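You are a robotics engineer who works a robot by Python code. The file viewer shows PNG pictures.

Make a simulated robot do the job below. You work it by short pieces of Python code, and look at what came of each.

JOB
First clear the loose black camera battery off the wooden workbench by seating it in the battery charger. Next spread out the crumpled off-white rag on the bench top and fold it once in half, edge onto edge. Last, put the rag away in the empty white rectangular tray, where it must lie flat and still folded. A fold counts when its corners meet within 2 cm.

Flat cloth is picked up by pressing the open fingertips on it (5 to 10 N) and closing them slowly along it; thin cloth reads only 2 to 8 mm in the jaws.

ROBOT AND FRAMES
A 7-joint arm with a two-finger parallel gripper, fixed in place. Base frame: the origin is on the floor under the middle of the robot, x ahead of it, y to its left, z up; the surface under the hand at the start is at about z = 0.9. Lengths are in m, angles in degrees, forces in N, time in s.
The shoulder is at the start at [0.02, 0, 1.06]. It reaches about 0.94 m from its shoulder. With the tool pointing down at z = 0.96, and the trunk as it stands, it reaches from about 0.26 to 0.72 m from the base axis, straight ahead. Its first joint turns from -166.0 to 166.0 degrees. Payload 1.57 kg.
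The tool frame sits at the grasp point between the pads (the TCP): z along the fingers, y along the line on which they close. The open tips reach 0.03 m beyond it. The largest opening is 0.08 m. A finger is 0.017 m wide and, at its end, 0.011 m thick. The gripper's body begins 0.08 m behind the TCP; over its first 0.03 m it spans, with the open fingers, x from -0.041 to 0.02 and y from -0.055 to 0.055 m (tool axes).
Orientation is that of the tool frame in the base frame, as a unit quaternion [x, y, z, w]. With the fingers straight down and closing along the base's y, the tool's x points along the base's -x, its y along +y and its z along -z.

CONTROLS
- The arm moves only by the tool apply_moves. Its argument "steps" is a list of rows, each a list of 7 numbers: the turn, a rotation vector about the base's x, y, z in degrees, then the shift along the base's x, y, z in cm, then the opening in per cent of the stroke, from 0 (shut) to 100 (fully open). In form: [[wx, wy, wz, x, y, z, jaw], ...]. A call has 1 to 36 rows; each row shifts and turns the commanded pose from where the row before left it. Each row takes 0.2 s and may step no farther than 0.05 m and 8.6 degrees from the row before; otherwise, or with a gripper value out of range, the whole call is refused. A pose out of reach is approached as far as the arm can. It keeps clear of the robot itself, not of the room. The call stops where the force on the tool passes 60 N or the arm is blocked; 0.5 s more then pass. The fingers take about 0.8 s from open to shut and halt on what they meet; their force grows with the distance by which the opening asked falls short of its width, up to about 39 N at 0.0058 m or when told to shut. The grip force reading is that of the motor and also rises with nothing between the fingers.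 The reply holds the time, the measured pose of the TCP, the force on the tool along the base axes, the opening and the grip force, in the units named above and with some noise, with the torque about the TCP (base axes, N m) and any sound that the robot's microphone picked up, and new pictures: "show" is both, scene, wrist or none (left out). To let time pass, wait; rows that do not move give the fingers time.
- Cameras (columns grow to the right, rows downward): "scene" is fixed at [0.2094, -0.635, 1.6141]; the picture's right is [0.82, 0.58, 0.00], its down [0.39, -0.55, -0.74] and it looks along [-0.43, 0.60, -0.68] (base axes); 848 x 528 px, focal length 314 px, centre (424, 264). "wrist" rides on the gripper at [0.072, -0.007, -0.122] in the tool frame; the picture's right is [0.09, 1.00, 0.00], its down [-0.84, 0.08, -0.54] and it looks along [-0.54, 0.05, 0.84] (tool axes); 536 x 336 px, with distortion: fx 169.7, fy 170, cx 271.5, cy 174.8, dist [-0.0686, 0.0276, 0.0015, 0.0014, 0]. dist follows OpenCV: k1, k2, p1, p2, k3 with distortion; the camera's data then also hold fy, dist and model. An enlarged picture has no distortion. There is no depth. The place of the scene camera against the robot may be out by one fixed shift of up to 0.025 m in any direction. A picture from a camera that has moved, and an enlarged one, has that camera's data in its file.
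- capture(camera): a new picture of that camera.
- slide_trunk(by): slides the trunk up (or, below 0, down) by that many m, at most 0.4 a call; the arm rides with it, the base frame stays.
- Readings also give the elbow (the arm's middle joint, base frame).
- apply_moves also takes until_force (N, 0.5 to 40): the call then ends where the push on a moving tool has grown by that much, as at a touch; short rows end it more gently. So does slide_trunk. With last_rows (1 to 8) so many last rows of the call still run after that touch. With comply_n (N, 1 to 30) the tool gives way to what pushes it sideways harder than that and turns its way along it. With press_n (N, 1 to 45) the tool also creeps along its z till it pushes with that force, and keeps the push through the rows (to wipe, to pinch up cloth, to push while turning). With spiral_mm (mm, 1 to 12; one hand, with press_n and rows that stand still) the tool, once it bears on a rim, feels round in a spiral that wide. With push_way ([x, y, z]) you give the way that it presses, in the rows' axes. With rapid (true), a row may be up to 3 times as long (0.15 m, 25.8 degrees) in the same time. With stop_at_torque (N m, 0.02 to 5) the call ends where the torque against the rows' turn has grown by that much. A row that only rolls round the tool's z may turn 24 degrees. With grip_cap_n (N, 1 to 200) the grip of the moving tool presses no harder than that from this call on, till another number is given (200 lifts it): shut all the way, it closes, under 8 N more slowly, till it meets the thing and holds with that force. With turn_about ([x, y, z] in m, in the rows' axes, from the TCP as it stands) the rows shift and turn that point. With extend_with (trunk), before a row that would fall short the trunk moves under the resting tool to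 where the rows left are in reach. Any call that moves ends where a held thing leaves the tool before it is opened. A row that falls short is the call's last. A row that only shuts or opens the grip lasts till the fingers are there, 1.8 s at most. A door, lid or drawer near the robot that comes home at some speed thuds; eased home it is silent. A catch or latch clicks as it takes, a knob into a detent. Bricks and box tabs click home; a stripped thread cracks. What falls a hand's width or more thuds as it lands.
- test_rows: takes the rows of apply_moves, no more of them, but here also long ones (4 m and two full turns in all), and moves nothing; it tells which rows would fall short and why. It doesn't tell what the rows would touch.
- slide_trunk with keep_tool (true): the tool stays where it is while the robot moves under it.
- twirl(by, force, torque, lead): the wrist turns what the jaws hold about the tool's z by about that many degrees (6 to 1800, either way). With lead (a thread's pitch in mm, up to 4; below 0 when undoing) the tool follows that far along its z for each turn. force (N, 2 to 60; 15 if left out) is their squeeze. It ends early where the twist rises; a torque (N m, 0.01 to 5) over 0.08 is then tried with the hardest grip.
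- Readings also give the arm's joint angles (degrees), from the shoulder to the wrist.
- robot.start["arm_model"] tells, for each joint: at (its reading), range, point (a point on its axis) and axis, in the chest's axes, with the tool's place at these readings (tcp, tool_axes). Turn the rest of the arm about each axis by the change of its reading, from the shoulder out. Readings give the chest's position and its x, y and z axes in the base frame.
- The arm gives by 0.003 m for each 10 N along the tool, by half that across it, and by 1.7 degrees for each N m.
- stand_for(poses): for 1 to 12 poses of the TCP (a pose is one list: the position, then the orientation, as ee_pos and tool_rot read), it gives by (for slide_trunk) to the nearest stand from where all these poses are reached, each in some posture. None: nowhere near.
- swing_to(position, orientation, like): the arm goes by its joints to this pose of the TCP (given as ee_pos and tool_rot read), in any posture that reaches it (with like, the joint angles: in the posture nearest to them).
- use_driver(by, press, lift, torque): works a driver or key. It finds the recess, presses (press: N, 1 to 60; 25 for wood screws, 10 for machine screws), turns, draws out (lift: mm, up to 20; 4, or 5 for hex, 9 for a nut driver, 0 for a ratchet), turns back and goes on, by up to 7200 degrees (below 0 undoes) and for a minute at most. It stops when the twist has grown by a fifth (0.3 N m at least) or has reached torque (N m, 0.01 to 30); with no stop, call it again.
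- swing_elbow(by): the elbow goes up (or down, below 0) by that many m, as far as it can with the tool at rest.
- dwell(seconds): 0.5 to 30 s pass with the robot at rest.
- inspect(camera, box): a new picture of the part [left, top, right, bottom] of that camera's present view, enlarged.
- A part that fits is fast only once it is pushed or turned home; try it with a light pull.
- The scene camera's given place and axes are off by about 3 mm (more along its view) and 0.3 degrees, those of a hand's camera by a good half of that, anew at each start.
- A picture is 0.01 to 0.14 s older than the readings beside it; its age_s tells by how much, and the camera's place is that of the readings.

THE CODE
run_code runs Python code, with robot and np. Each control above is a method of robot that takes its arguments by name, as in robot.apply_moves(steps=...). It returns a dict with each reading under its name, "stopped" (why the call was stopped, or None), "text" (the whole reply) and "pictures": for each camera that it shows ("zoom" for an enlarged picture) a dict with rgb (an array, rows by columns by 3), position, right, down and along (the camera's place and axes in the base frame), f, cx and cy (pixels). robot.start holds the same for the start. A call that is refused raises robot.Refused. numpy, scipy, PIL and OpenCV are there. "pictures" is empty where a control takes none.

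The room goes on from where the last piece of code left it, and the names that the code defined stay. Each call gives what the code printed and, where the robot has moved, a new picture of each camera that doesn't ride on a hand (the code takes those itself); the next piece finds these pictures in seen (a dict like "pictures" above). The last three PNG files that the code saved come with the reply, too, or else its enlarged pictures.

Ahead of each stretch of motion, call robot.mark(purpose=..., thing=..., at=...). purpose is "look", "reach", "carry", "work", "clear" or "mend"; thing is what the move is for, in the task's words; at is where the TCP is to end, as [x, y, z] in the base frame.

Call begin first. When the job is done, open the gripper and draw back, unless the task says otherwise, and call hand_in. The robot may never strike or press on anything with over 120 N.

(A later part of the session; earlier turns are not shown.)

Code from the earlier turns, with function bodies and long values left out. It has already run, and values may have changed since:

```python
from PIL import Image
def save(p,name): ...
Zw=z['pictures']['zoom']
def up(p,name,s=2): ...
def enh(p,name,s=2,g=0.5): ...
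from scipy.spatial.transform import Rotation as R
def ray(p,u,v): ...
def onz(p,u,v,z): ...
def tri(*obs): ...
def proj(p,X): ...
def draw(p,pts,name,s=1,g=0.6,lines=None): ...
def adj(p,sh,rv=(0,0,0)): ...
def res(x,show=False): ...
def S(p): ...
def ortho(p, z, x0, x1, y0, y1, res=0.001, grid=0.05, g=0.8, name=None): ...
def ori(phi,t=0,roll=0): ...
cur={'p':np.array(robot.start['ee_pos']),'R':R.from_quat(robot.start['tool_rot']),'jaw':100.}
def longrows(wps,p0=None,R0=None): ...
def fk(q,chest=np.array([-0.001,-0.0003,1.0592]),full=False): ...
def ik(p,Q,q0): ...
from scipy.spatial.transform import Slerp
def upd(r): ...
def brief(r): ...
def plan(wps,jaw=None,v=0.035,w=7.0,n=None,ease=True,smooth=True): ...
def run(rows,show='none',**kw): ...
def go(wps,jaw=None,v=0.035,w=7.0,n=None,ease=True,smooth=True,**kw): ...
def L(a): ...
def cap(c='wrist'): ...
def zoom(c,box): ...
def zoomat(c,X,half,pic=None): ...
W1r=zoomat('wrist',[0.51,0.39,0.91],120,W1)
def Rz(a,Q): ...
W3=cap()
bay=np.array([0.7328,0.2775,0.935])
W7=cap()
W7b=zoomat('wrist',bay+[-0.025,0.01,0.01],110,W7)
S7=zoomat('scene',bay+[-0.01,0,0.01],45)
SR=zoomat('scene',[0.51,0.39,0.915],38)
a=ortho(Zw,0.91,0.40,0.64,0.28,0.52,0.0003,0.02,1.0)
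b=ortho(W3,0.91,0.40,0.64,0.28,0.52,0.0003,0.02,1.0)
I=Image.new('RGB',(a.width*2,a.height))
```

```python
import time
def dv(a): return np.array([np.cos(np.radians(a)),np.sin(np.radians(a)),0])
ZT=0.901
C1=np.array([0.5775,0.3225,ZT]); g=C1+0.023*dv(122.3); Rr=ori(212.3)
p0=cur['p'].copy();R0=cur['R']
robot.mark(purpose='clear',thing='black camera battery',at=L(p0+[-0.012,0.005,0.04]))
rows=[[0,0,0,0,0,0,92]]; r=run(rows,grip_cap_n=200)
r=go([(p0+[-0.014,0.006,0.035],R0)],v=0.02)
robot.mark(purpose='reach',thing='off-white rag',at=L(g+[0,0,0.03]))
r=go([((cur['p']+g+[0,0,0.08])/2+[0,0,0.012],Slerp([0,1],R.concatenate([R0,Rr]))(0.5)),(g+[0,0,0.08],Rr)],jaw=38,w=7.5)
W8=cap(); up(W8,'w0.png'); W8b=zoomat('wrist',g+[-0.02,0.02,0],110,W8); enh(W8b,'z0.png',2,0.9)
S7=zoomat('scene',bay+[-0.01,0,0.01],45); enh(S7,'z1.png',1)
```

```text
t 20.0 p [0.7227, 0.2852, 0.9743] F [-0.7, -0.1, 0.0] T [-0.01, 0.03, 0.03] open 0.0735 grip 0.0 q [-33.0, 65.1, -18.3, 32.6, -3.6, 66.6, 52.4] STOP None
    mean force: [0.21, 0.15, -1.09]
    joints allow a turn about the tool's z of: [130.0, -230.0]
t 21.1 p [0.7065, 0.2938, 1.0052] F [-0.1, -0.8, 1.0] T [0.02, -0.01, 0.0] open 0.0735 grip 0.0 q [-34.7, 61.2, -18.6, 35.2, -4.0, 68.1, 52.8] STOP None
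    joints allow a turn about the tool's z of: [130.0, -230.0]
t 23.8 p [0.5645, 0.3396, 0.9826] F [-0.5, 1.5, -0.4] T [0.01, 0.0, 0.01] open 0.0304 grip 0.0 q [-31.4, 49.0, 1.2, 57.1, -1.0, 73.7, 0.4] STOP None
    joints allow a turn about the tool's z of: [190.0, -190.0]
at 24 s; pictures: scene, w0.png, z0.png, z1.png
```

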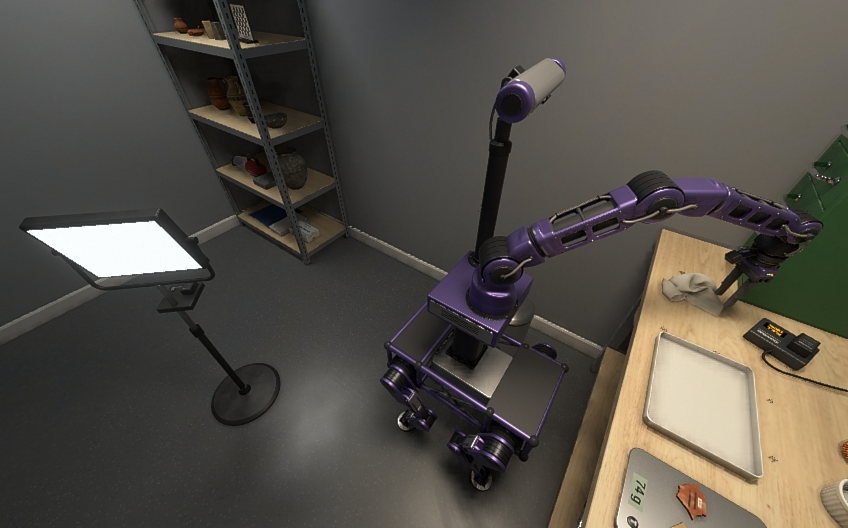

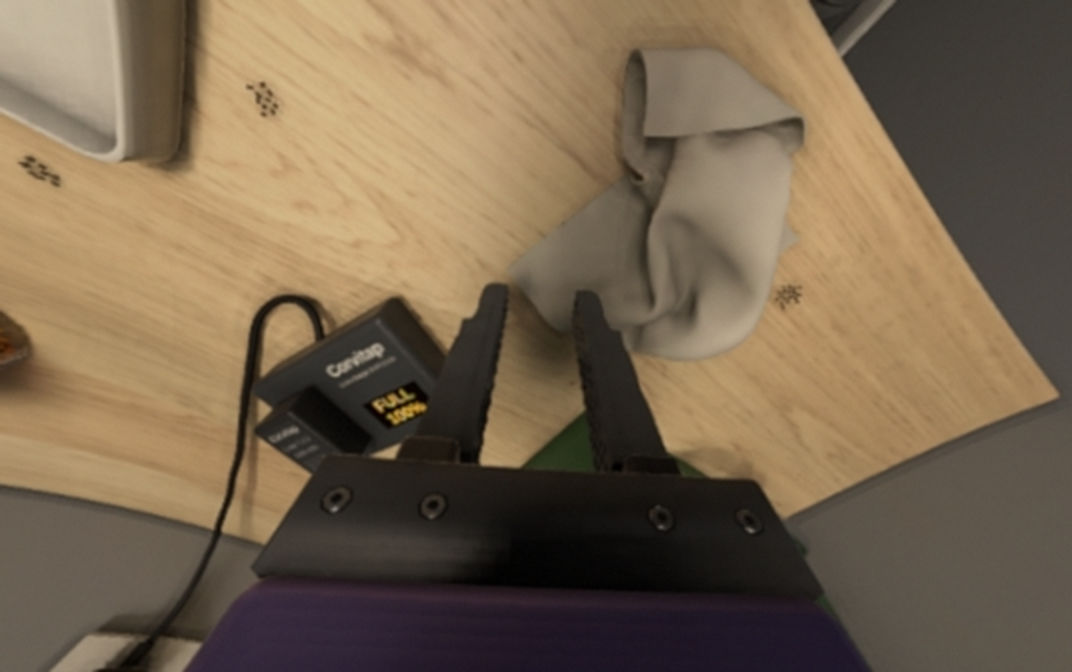

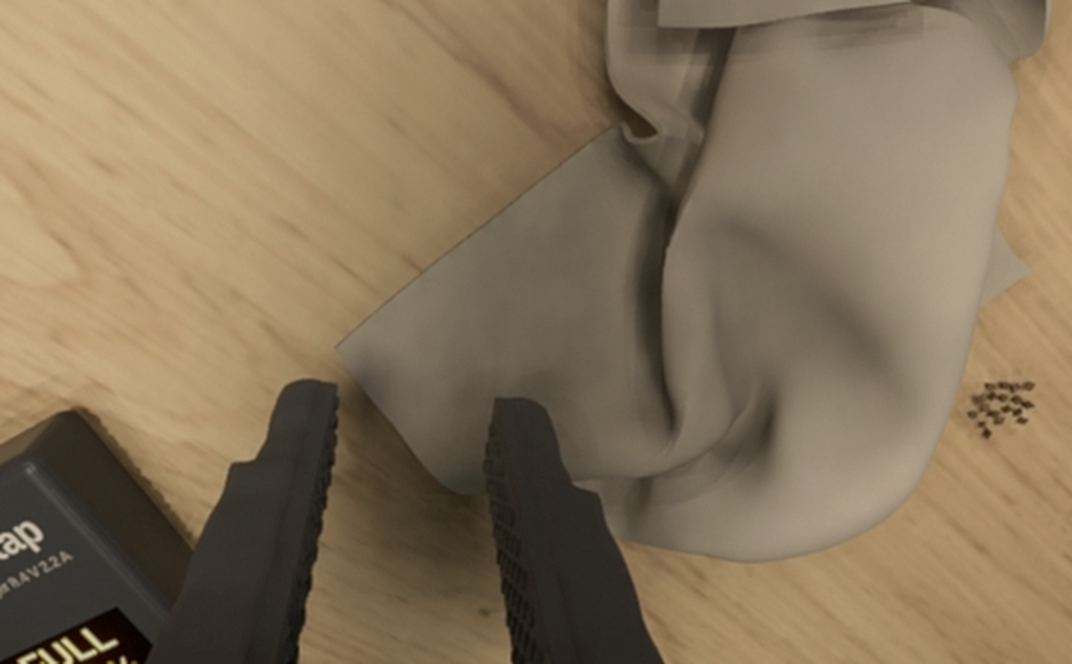

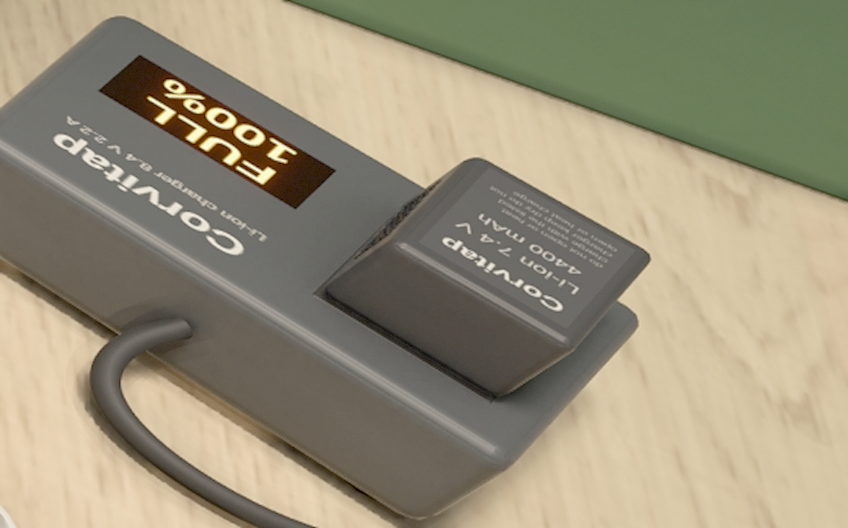

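```python
c=onz(W8b,335/2,347/2,0.903); print(c)
g=np.r_[c[:2],ZT]+0.0235*dv(122.3)
robot.mark(purpose='reach',thing='off-white rag',at=L(g+[0,0,0.03]))
r=go([(g+[0,0,0.043],Rr)],v=0.018)
r=run([[0,0,0,0,0,-0.25,38]]*8,until_force=4)
W9=cap(); W9b=zoomat('wrist',g+[-0.01,0.01,0],90,W9); enh(W9b,'z0.png',2,0.8)
enh(zoomat('scene',g,30),'z1.png',1,0.9)
```

```text
[0.5775 0.3206 0.903 ]
t 24.9 p [0.5647, 0.3412, 0.9428] F [0.9, -0.4, -0.6] T [-0.03, -0.01, -0.01] open 0.0304 grip 0.0 q [-31.5, 51.4, 1.3, 59.0, -1.2, 69.9, 0.5] STOP None
    joints allow a turn about the tool's z of: [190.0, -190.0]
t 26.9 p [0.5662, 0.341, 0.931] F [0.3, 0.3, 0.8] T [-0.01, 0.0, 0.02] open 0.0304 grip 0.0 q [-31.4, 52.1, 1.3, 59.7, -1.2, 68.4, 0.5] STOP stopped in row 7: the force on the tool changed by as much as was asked; the commanded pose now lies on the row's line, as far along as the tool got
    joints allow a turn about the tool's z of: [190.0, -190.0]
    stopped in row 7: the force on the tool changed by as much as was asked; the commanded pose now lies on the row's line, as far along as the tool got
at 27 s; pictures: scene, z0.png, z1.png
```

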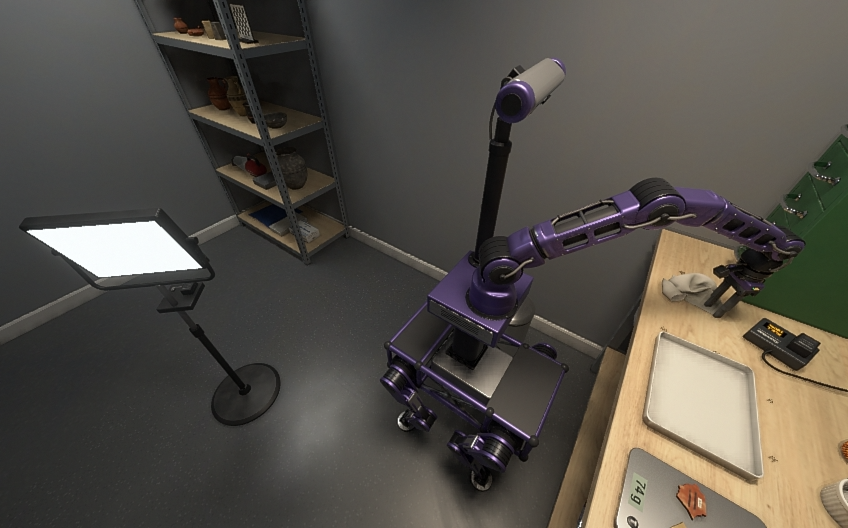

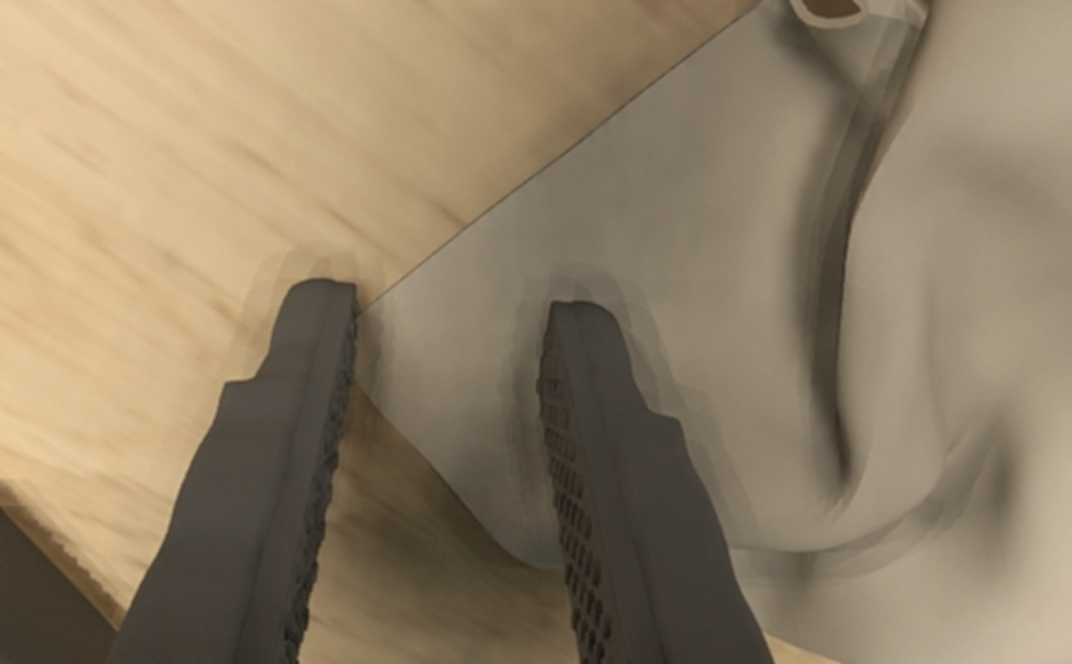

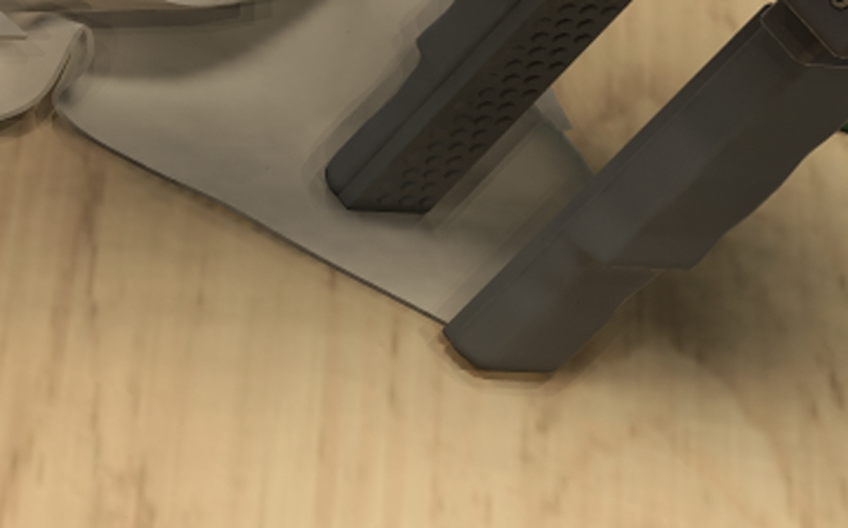

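```python
robot.mark(purpose='work',thing='off-white rag',at=L(cur['p']))
Z6=[0,0,0,0,0,0]
r=run([Z6+[38]]*3+[Z6+[j] for j in (33,28,23,18,13,8,0,0)],press_n=7)
W9=cap(); W9b=zoomat('wrist',g+[-0.01,0.01,0],90,W9); enh(W9b,'z0.png',2,0.8)
enh(zoomat('scene',g,30),'z1.png',1,0.9)
```

```text
t 29.6 p [0.5664, 0.3409, 0.9308] F [1.2, 0.5, 7.2] T [0.02, 0.01, 0.02] open 0.0022 grip 38.9 q [-31.4, 51.9, 1.3, 60.0, -1.2, 67.9, 0.5] STOP None
    mean force: [-0.17, -0.23, 6.86]
    joints allow a turn about the tool's z of: [190.0, -190.0]
at 30 s; pictures: scene, z0.png, z1.png
```

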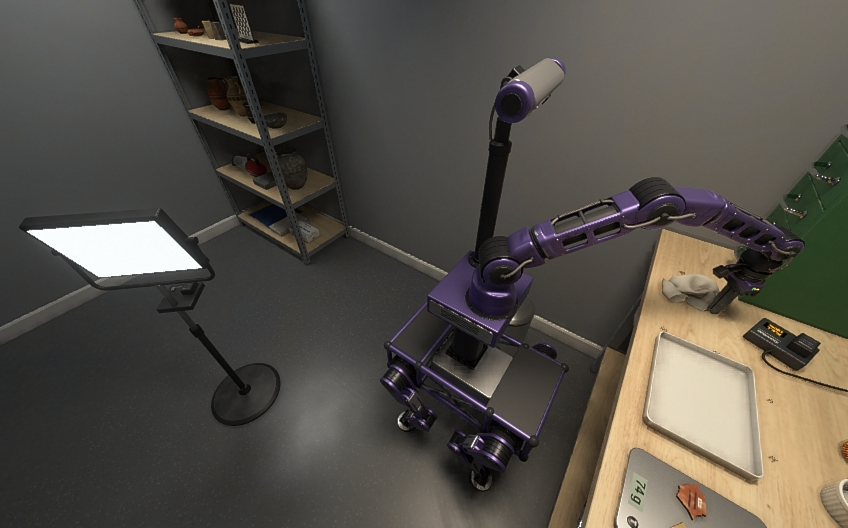

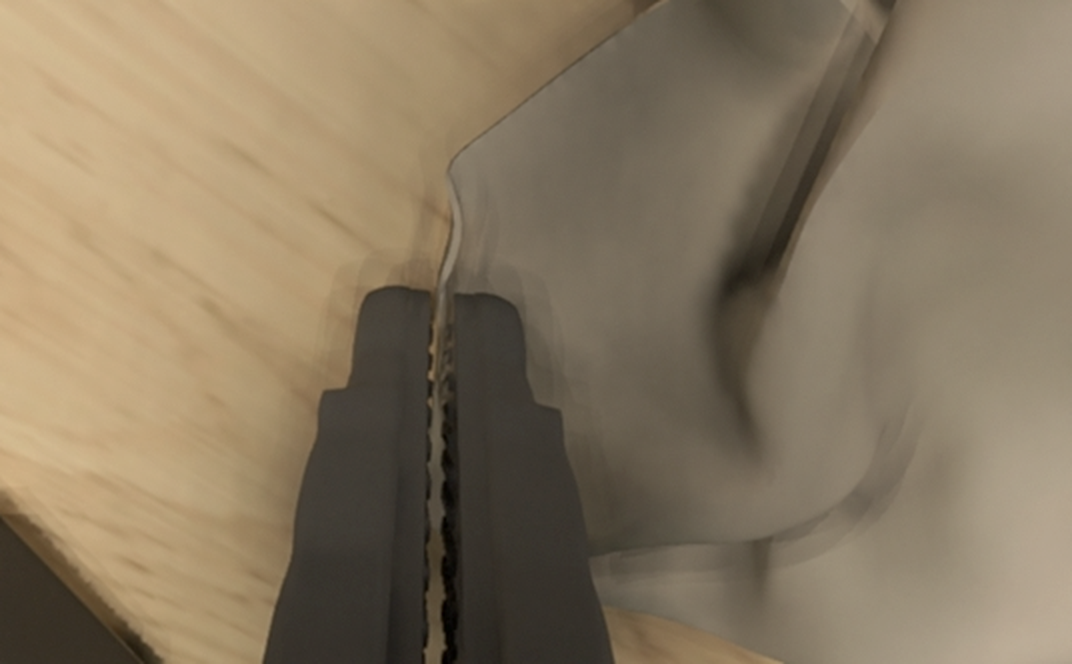

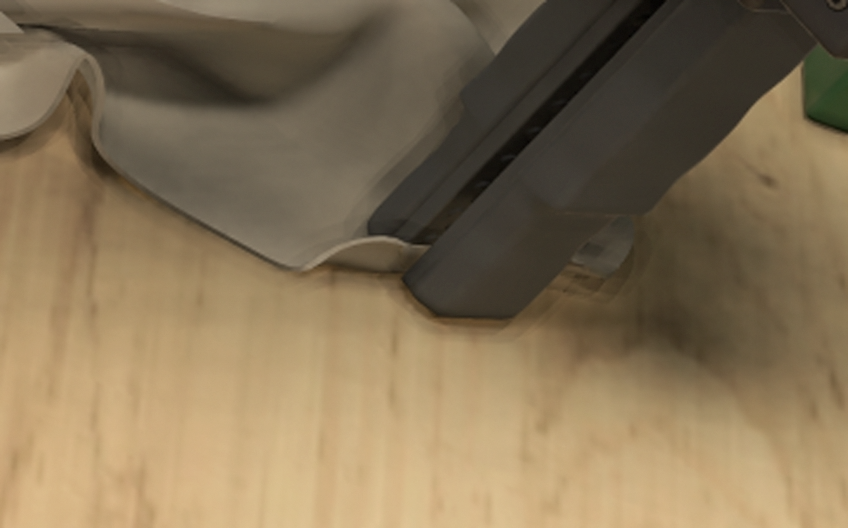

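```python
p0=cur['p'].copy()
robot.mark(purpose='work',thing='off-white rag',at=[0.572,0.305,1.06])
r=go([(p0+[0.001,-0.003,0.03],Rr),(np.array([0.572,0.305,1.06]),Rr)],v=0.022)
def look(c=(0.51,0.33,0.94),half=65,wr=True):
    global Wl,Sl
    Sl=zoomat('scene',c,half); enh(Sl,'z1.png',2,0.9)
    Wl=cap()
    if wr: up(Wl,'w0.png')
look()
```

```text
t 31.6 p [0.5711, 0.3049, 1.0581] F [0.5, -1.0, 1.0] T [0.01, 0.02, 0.0] open 0.0022 grip 38.8 q [-28.3, 45.3, 1.5, 51.3, -1.3, 84.1, -3.1] STOP None
    joints allow a turn about the tool's z of: [190.0, -180.0]
at 32 s; pictures: scene, z1.png, w0.png
```

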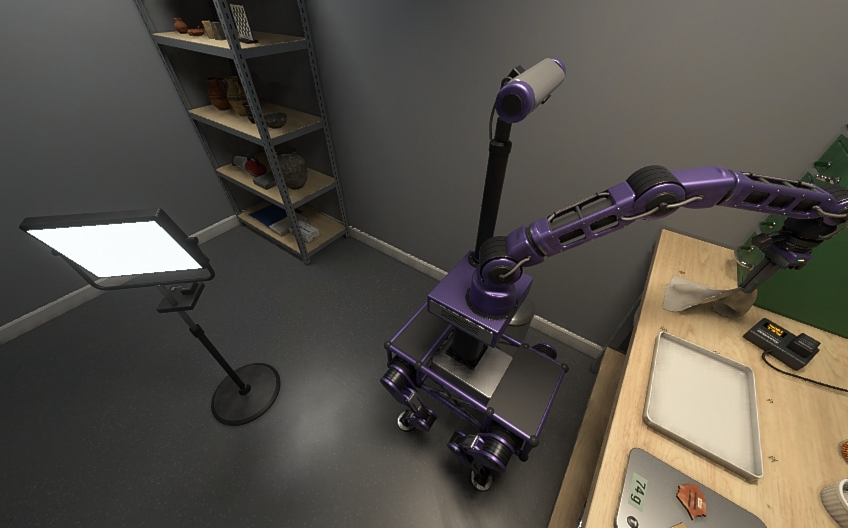

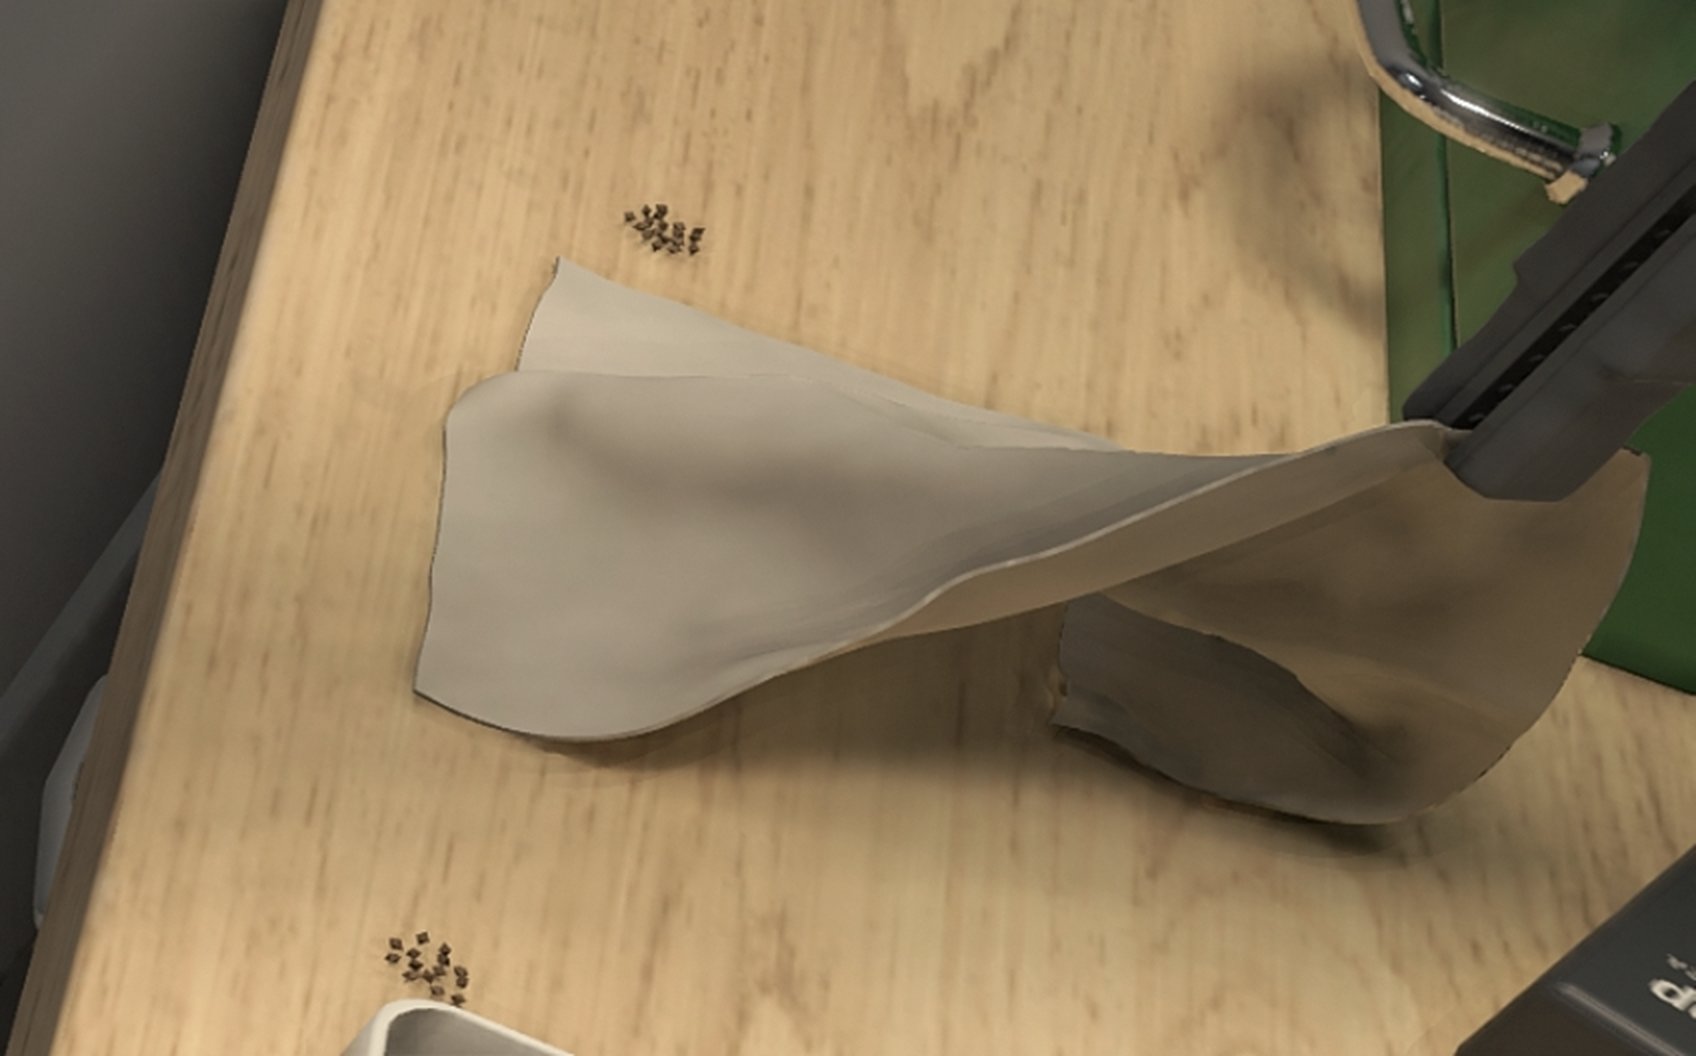

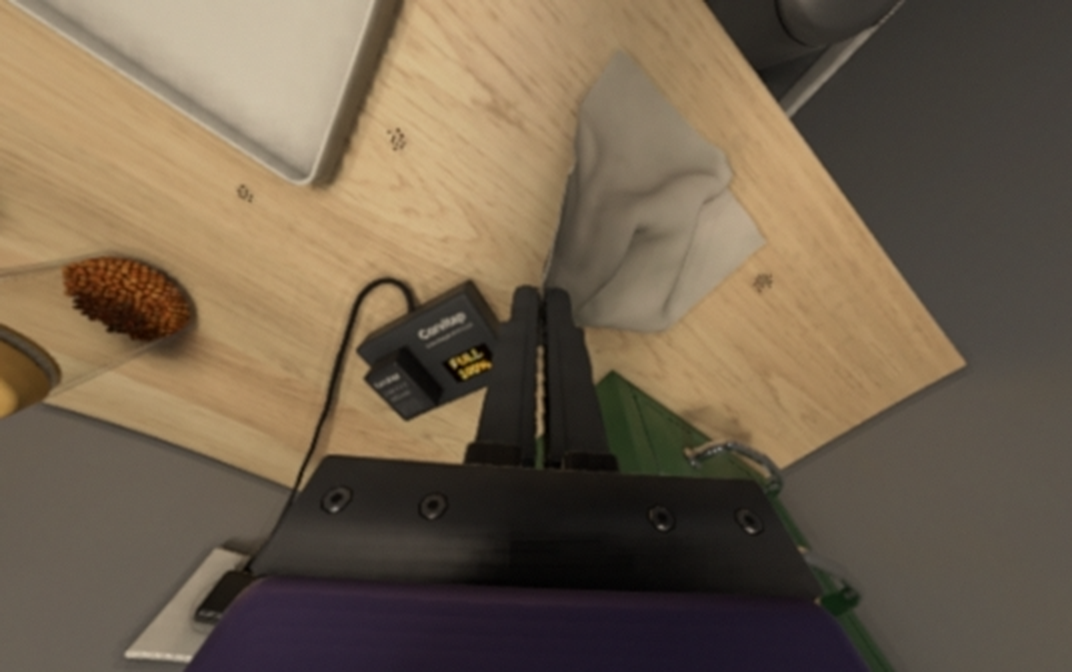

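```python
Wz=zoom('wrist',[250,15,400,175]); enh(Wz,'z0.png',2,0.9)
for k,uv in {'C2':(415,688),'C4':(559,258),'C3':(1056,724),'fold':(1380,825),'pleat':(450,420)}.items(): print(k,onz(Sl,uv[0]/2,uv[1]/2,0.902))
ortho(Wl,0.905,0.38,0.68,0.2,0.52,0.0004,0.02,0.9,'z1.png')
```

```text
C2 [0.446  0.2686 0.902 ]
C4 [0.4589 0.4496 0.902 ]
C3 [0.5657 0.3409 0.902 ]
fold [0.625  0.3482 0.902 ]
pleat [0.4429 0.3691 0.902 ]
at 32 s; pictures: z0.png, z1.png
```

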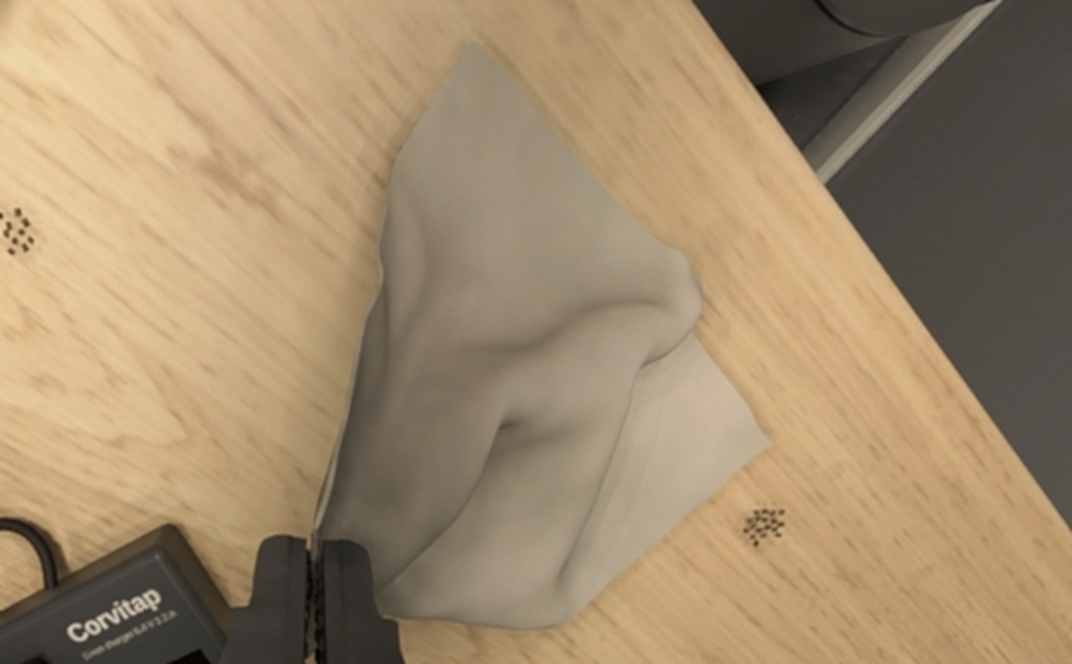

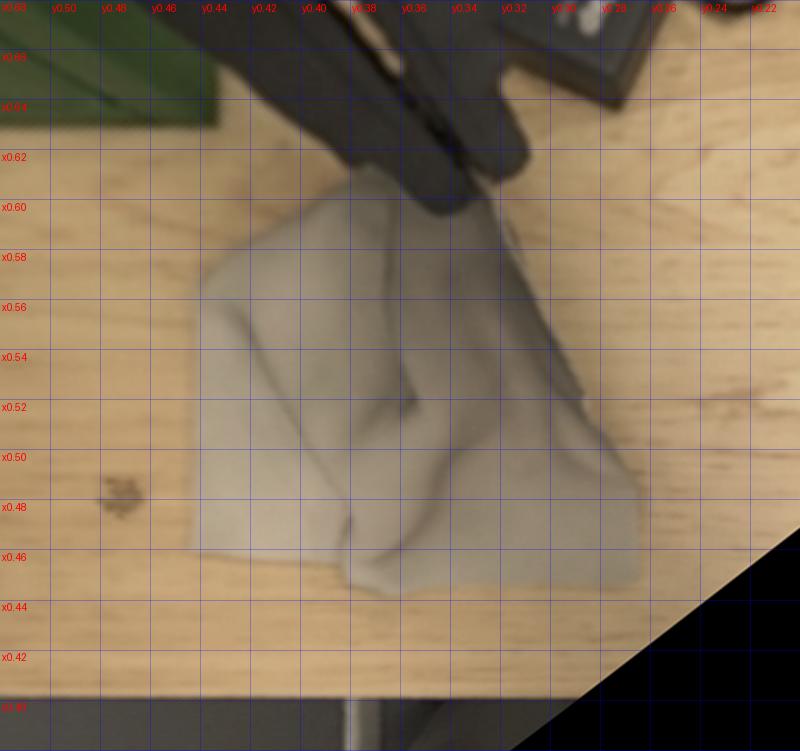

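```python
robot.mark(purpose='work',thing='off-white rag',at=[0.525,0.305,1.145])
r=go([(np.array([0.525,0.305,1.145]),Rr)],v=0.022)
look((0.52,0.33,0.99),70)
Wz=zoom('wrist',[230,60,400,220]); enh(Wz,'z0.png',2,0.9)
```

```text
t 33.5 p [0.5249, 0.3044, 1.1437] F [-0.1, 0.7, -0.6] T [-0.03, -0.02, 0.01] open 0.0022 grip 38.9 q [-29.9, 36.0, 2.1, 53.4, -0.9, 90.7, -0.5] STOP None
    joints allow a turn about the tool's z of: [190.0, -180.0]
at 36 s; pictures: scene, z1.png, w0.png, z0.png
```

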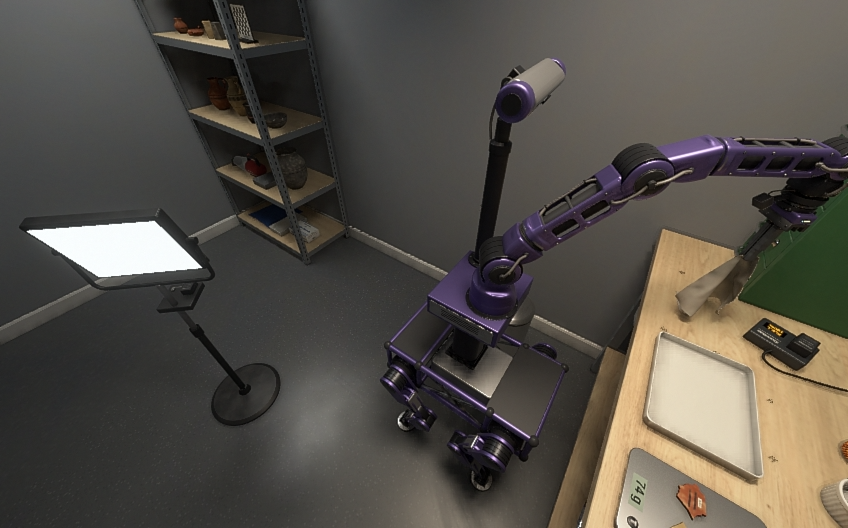

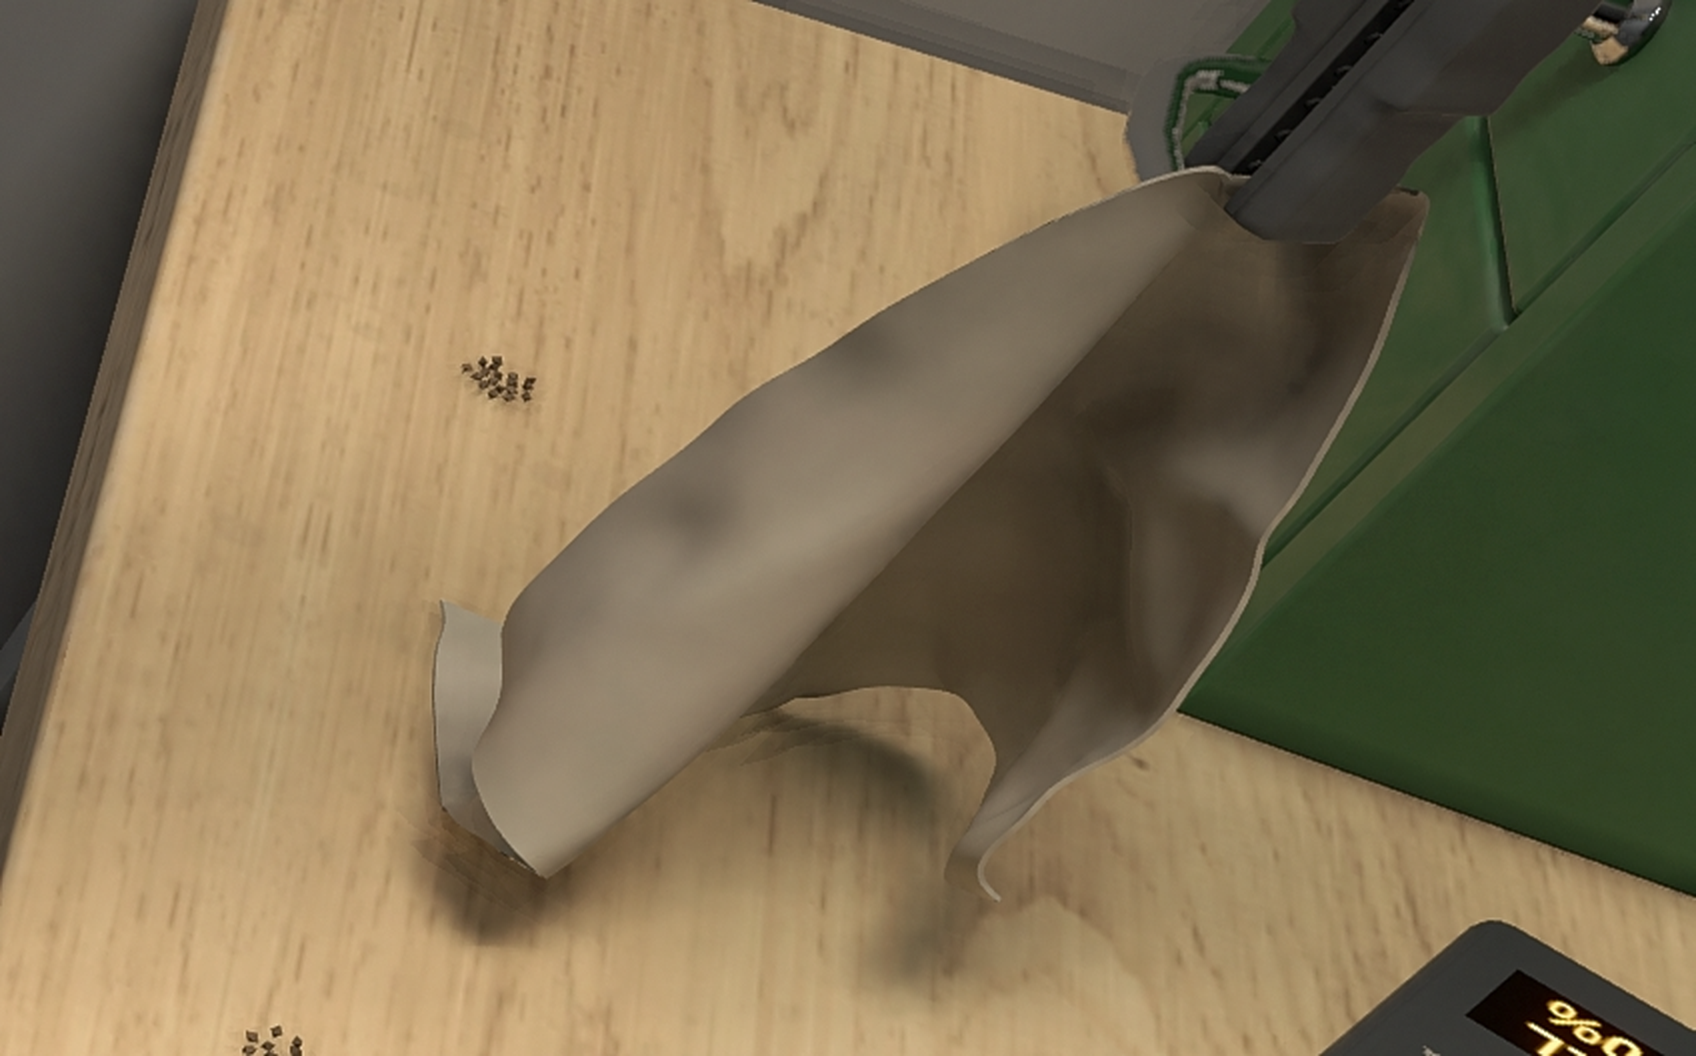

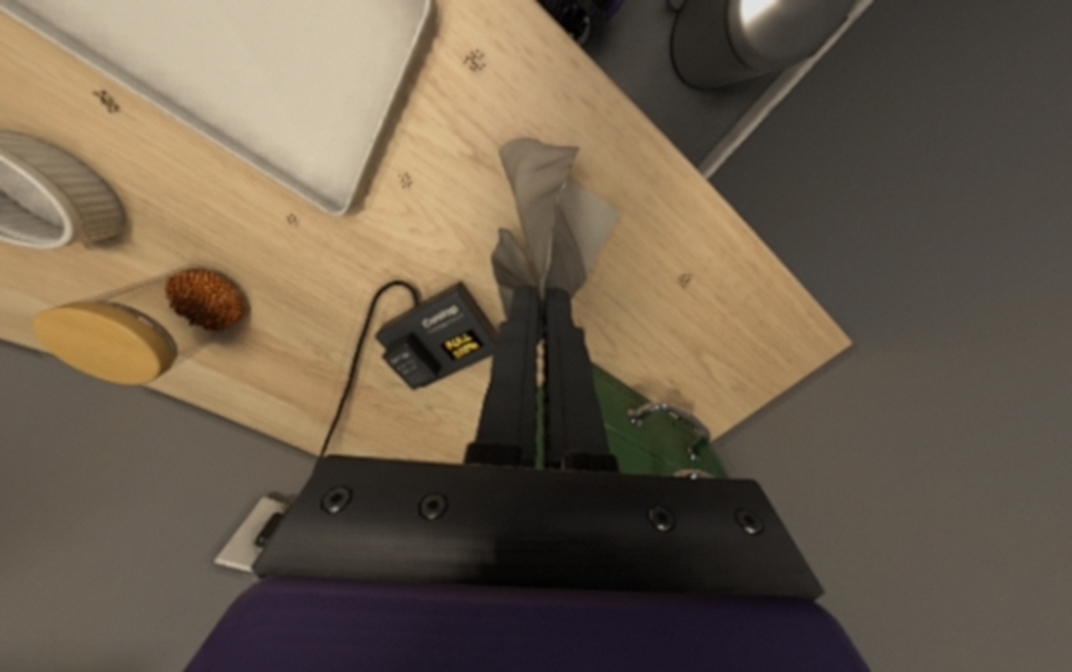

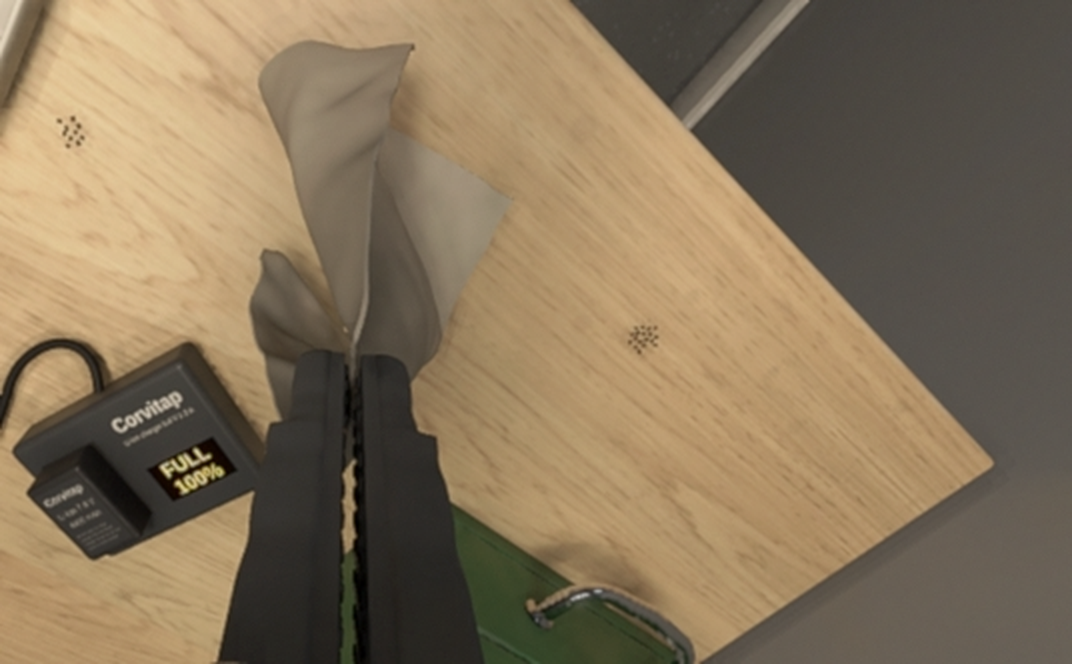

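```python
for k,a,b in [('C2',(413,45),(510,612)),('C3',(265,251),(998,898)),('C4',(513,202),(442,602)),('fold',(260,80),(545,875)),('e24',(310,42),(474,765))]:
    print(k,tri((Wz,a[0]/2,a[1]/2),(Sl,b[0]/2,b[1]/2)))
import shutil,importlib.util,os
print([ (m,importlib.util.find_spec(m) is not None) for m in ('numba','matplotlib')],shutil.which('gcc'),shutil.which('cc'),os.cpu_count())
```

```text
C2 (array([0.4588, 0.2769, 0.9749]), [array([ 0.0029, -0.0009, -0.0002]), array([-0.0029,  0.0009,  0.0002])])
C3 (array([0.5635, 0.2758, 0.9469]), [array([ 0.0057, -0.0011,  0.0015]), array([-0.0057,  0.0011, -0.0015])])
C4 (array([0.4732, 0.3648, 0.9064]), [array([-0.0001,  0.    ,  0.    ]), array([ 0.0001, -0.    , -0.    ])])
fold (array([0.4965, 0.2385, 0.9356]), [array([-0.0061,  0.0014, -0.0007]), array([ 0.0061, -0.0014,  0.0007])])
e24 (array([0.4734, 0.2479, 0.9501]), [array([-0.0051,  0.0013, -0.0002]), array([ 0.0051, -0.0013,  0.0002])])
[('numba', False), ('matplotlib', False)] None None 2
at 36 s; pictures: none, as the robot has not moved
```

```python
robot.mark(purpose='work',thing='off-white rag',at=[0.61,0.19,0.94])
r=go([(np.array([0.545,0.285,1.128]),ori(265))],v=0.015,w=6.5)
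def look2(c,half=70,box=(200,40,400,240)):
    global Wl,Sl,Wz
    Sl=zoomat('scene',c,half); Wz=zoom('wrist',box); Wl=cap()
    enh(Sl,'z1.png',2,0.9); enh(Wz,'z0.png',2,0.9)
look2((0.53,0.31,0.98),70,(160,60,400,230))
```

```text
t 38.1 p [0.5462, 0.2855, 1.1284] F [-0.3, -0.2, 0.0] T [0.02, -0.01, -0.04] open 0.0022 grip 38.8 q [-22.7, 37.7, 11.5, 53.9, -6.8, 88.9, -53.1] STOP None
    joints allow a turn about the tool's z of: [240.0, -130.0]
at 38 s; pictures: scene, z1.png, z0.png
```

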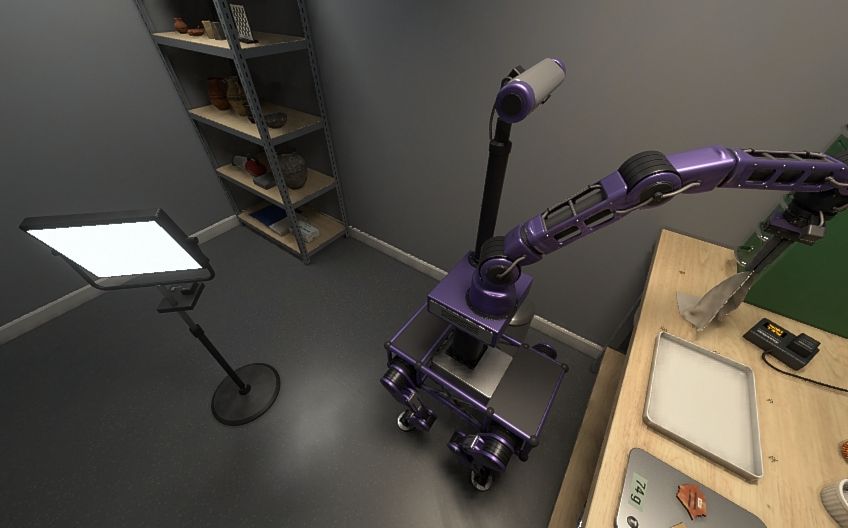

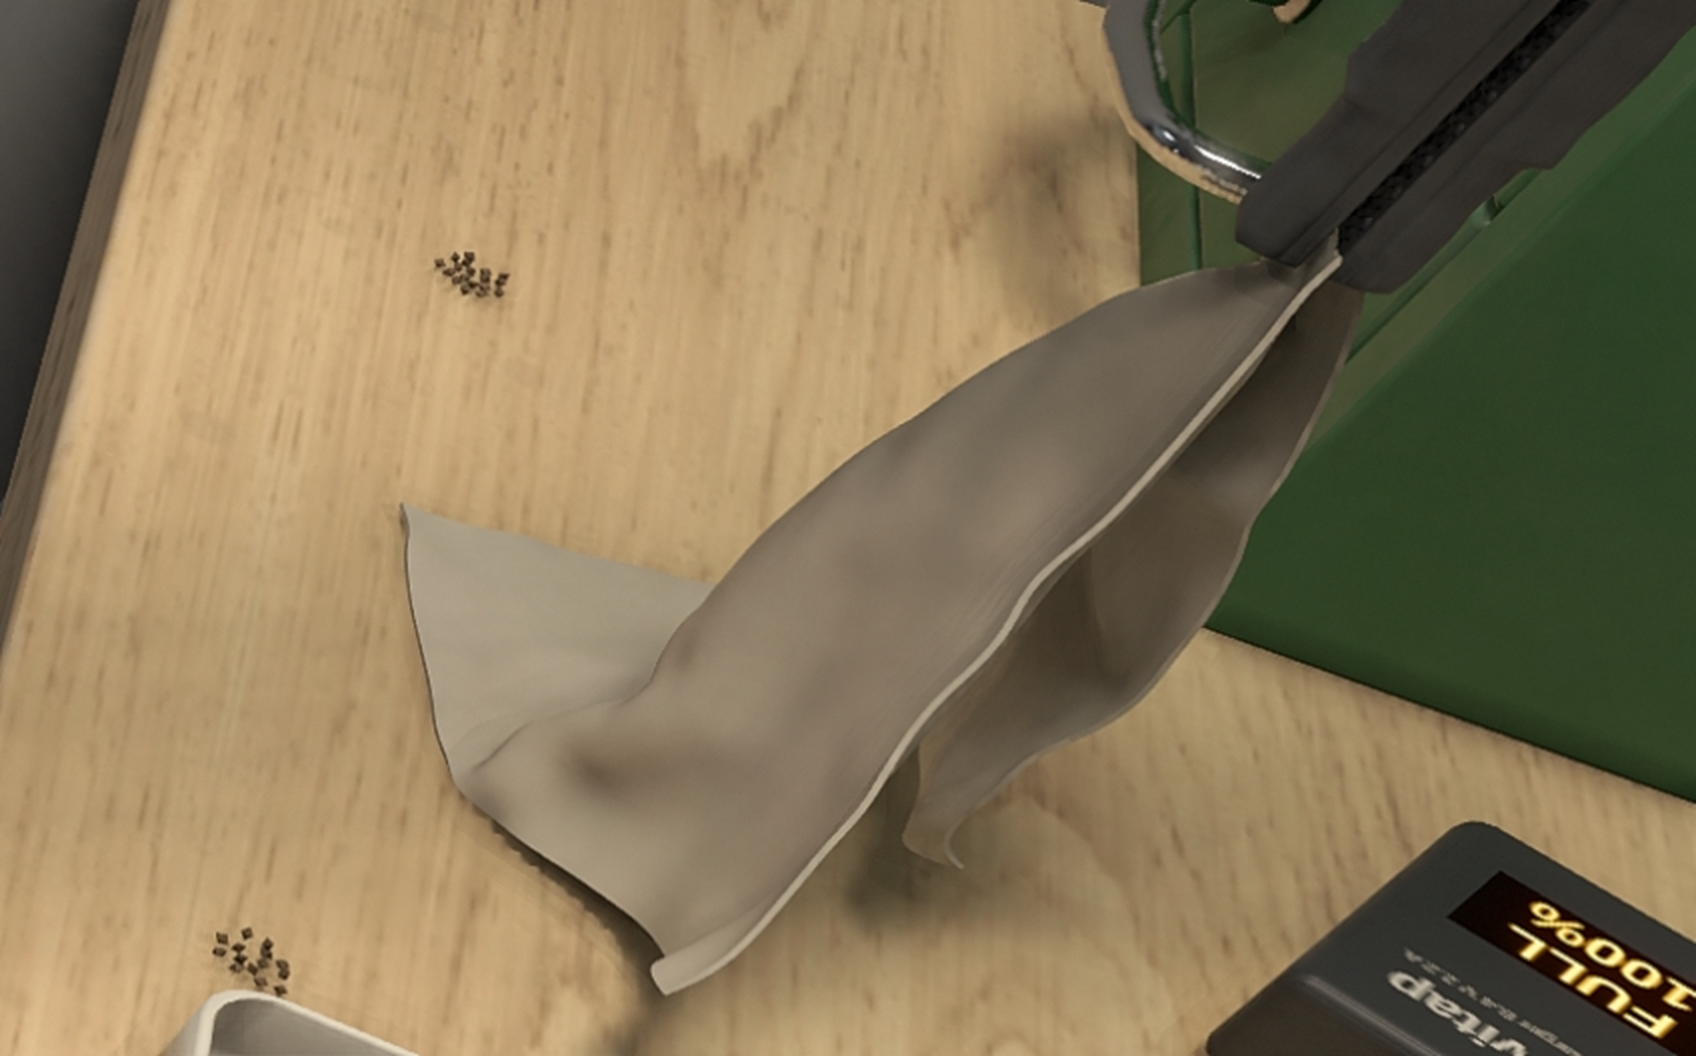

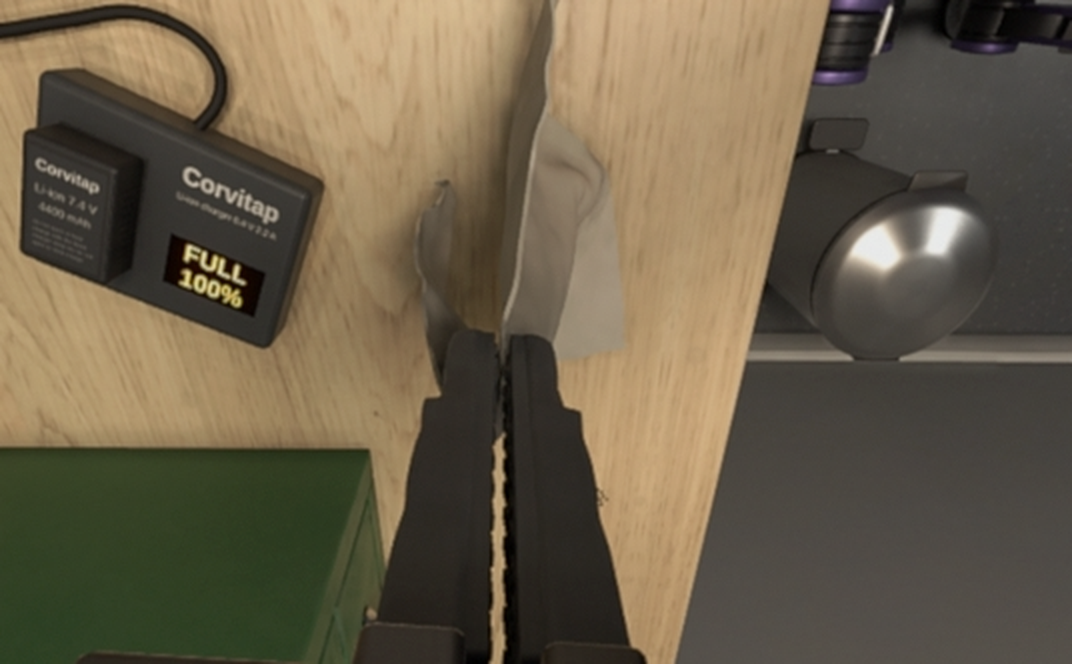

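```python
tgt=np.array([0.562,0.228,1.203])
rows=plan([(tgt,ori(272))],v=0.018); print(robot.test_rows(steps=rows)['text'])
robot.mark(purpose='work',thing='off-white rag',at=L(tgt))
r=run(rows)
time.sleep(1.5)
look2((0.55,0.24,1.02),80,(170,70,380,230))
```

```text
every row is in reach
t 41.6 p [0.5598, 0.2277, 1.2039] F [0.4, 0.7, -1.1] T [-0.01, -0.01, -0.07] open 0.0022 grip 38.9 q [-18.1, 38.6, 12.2, 39.6, -7.8, 102.2, -65.9] STOP None
    joints allow a turn about the tool's z of: [250.0, -110.0]
at 43 s; pictures: scene, z1.png, z0.png
```

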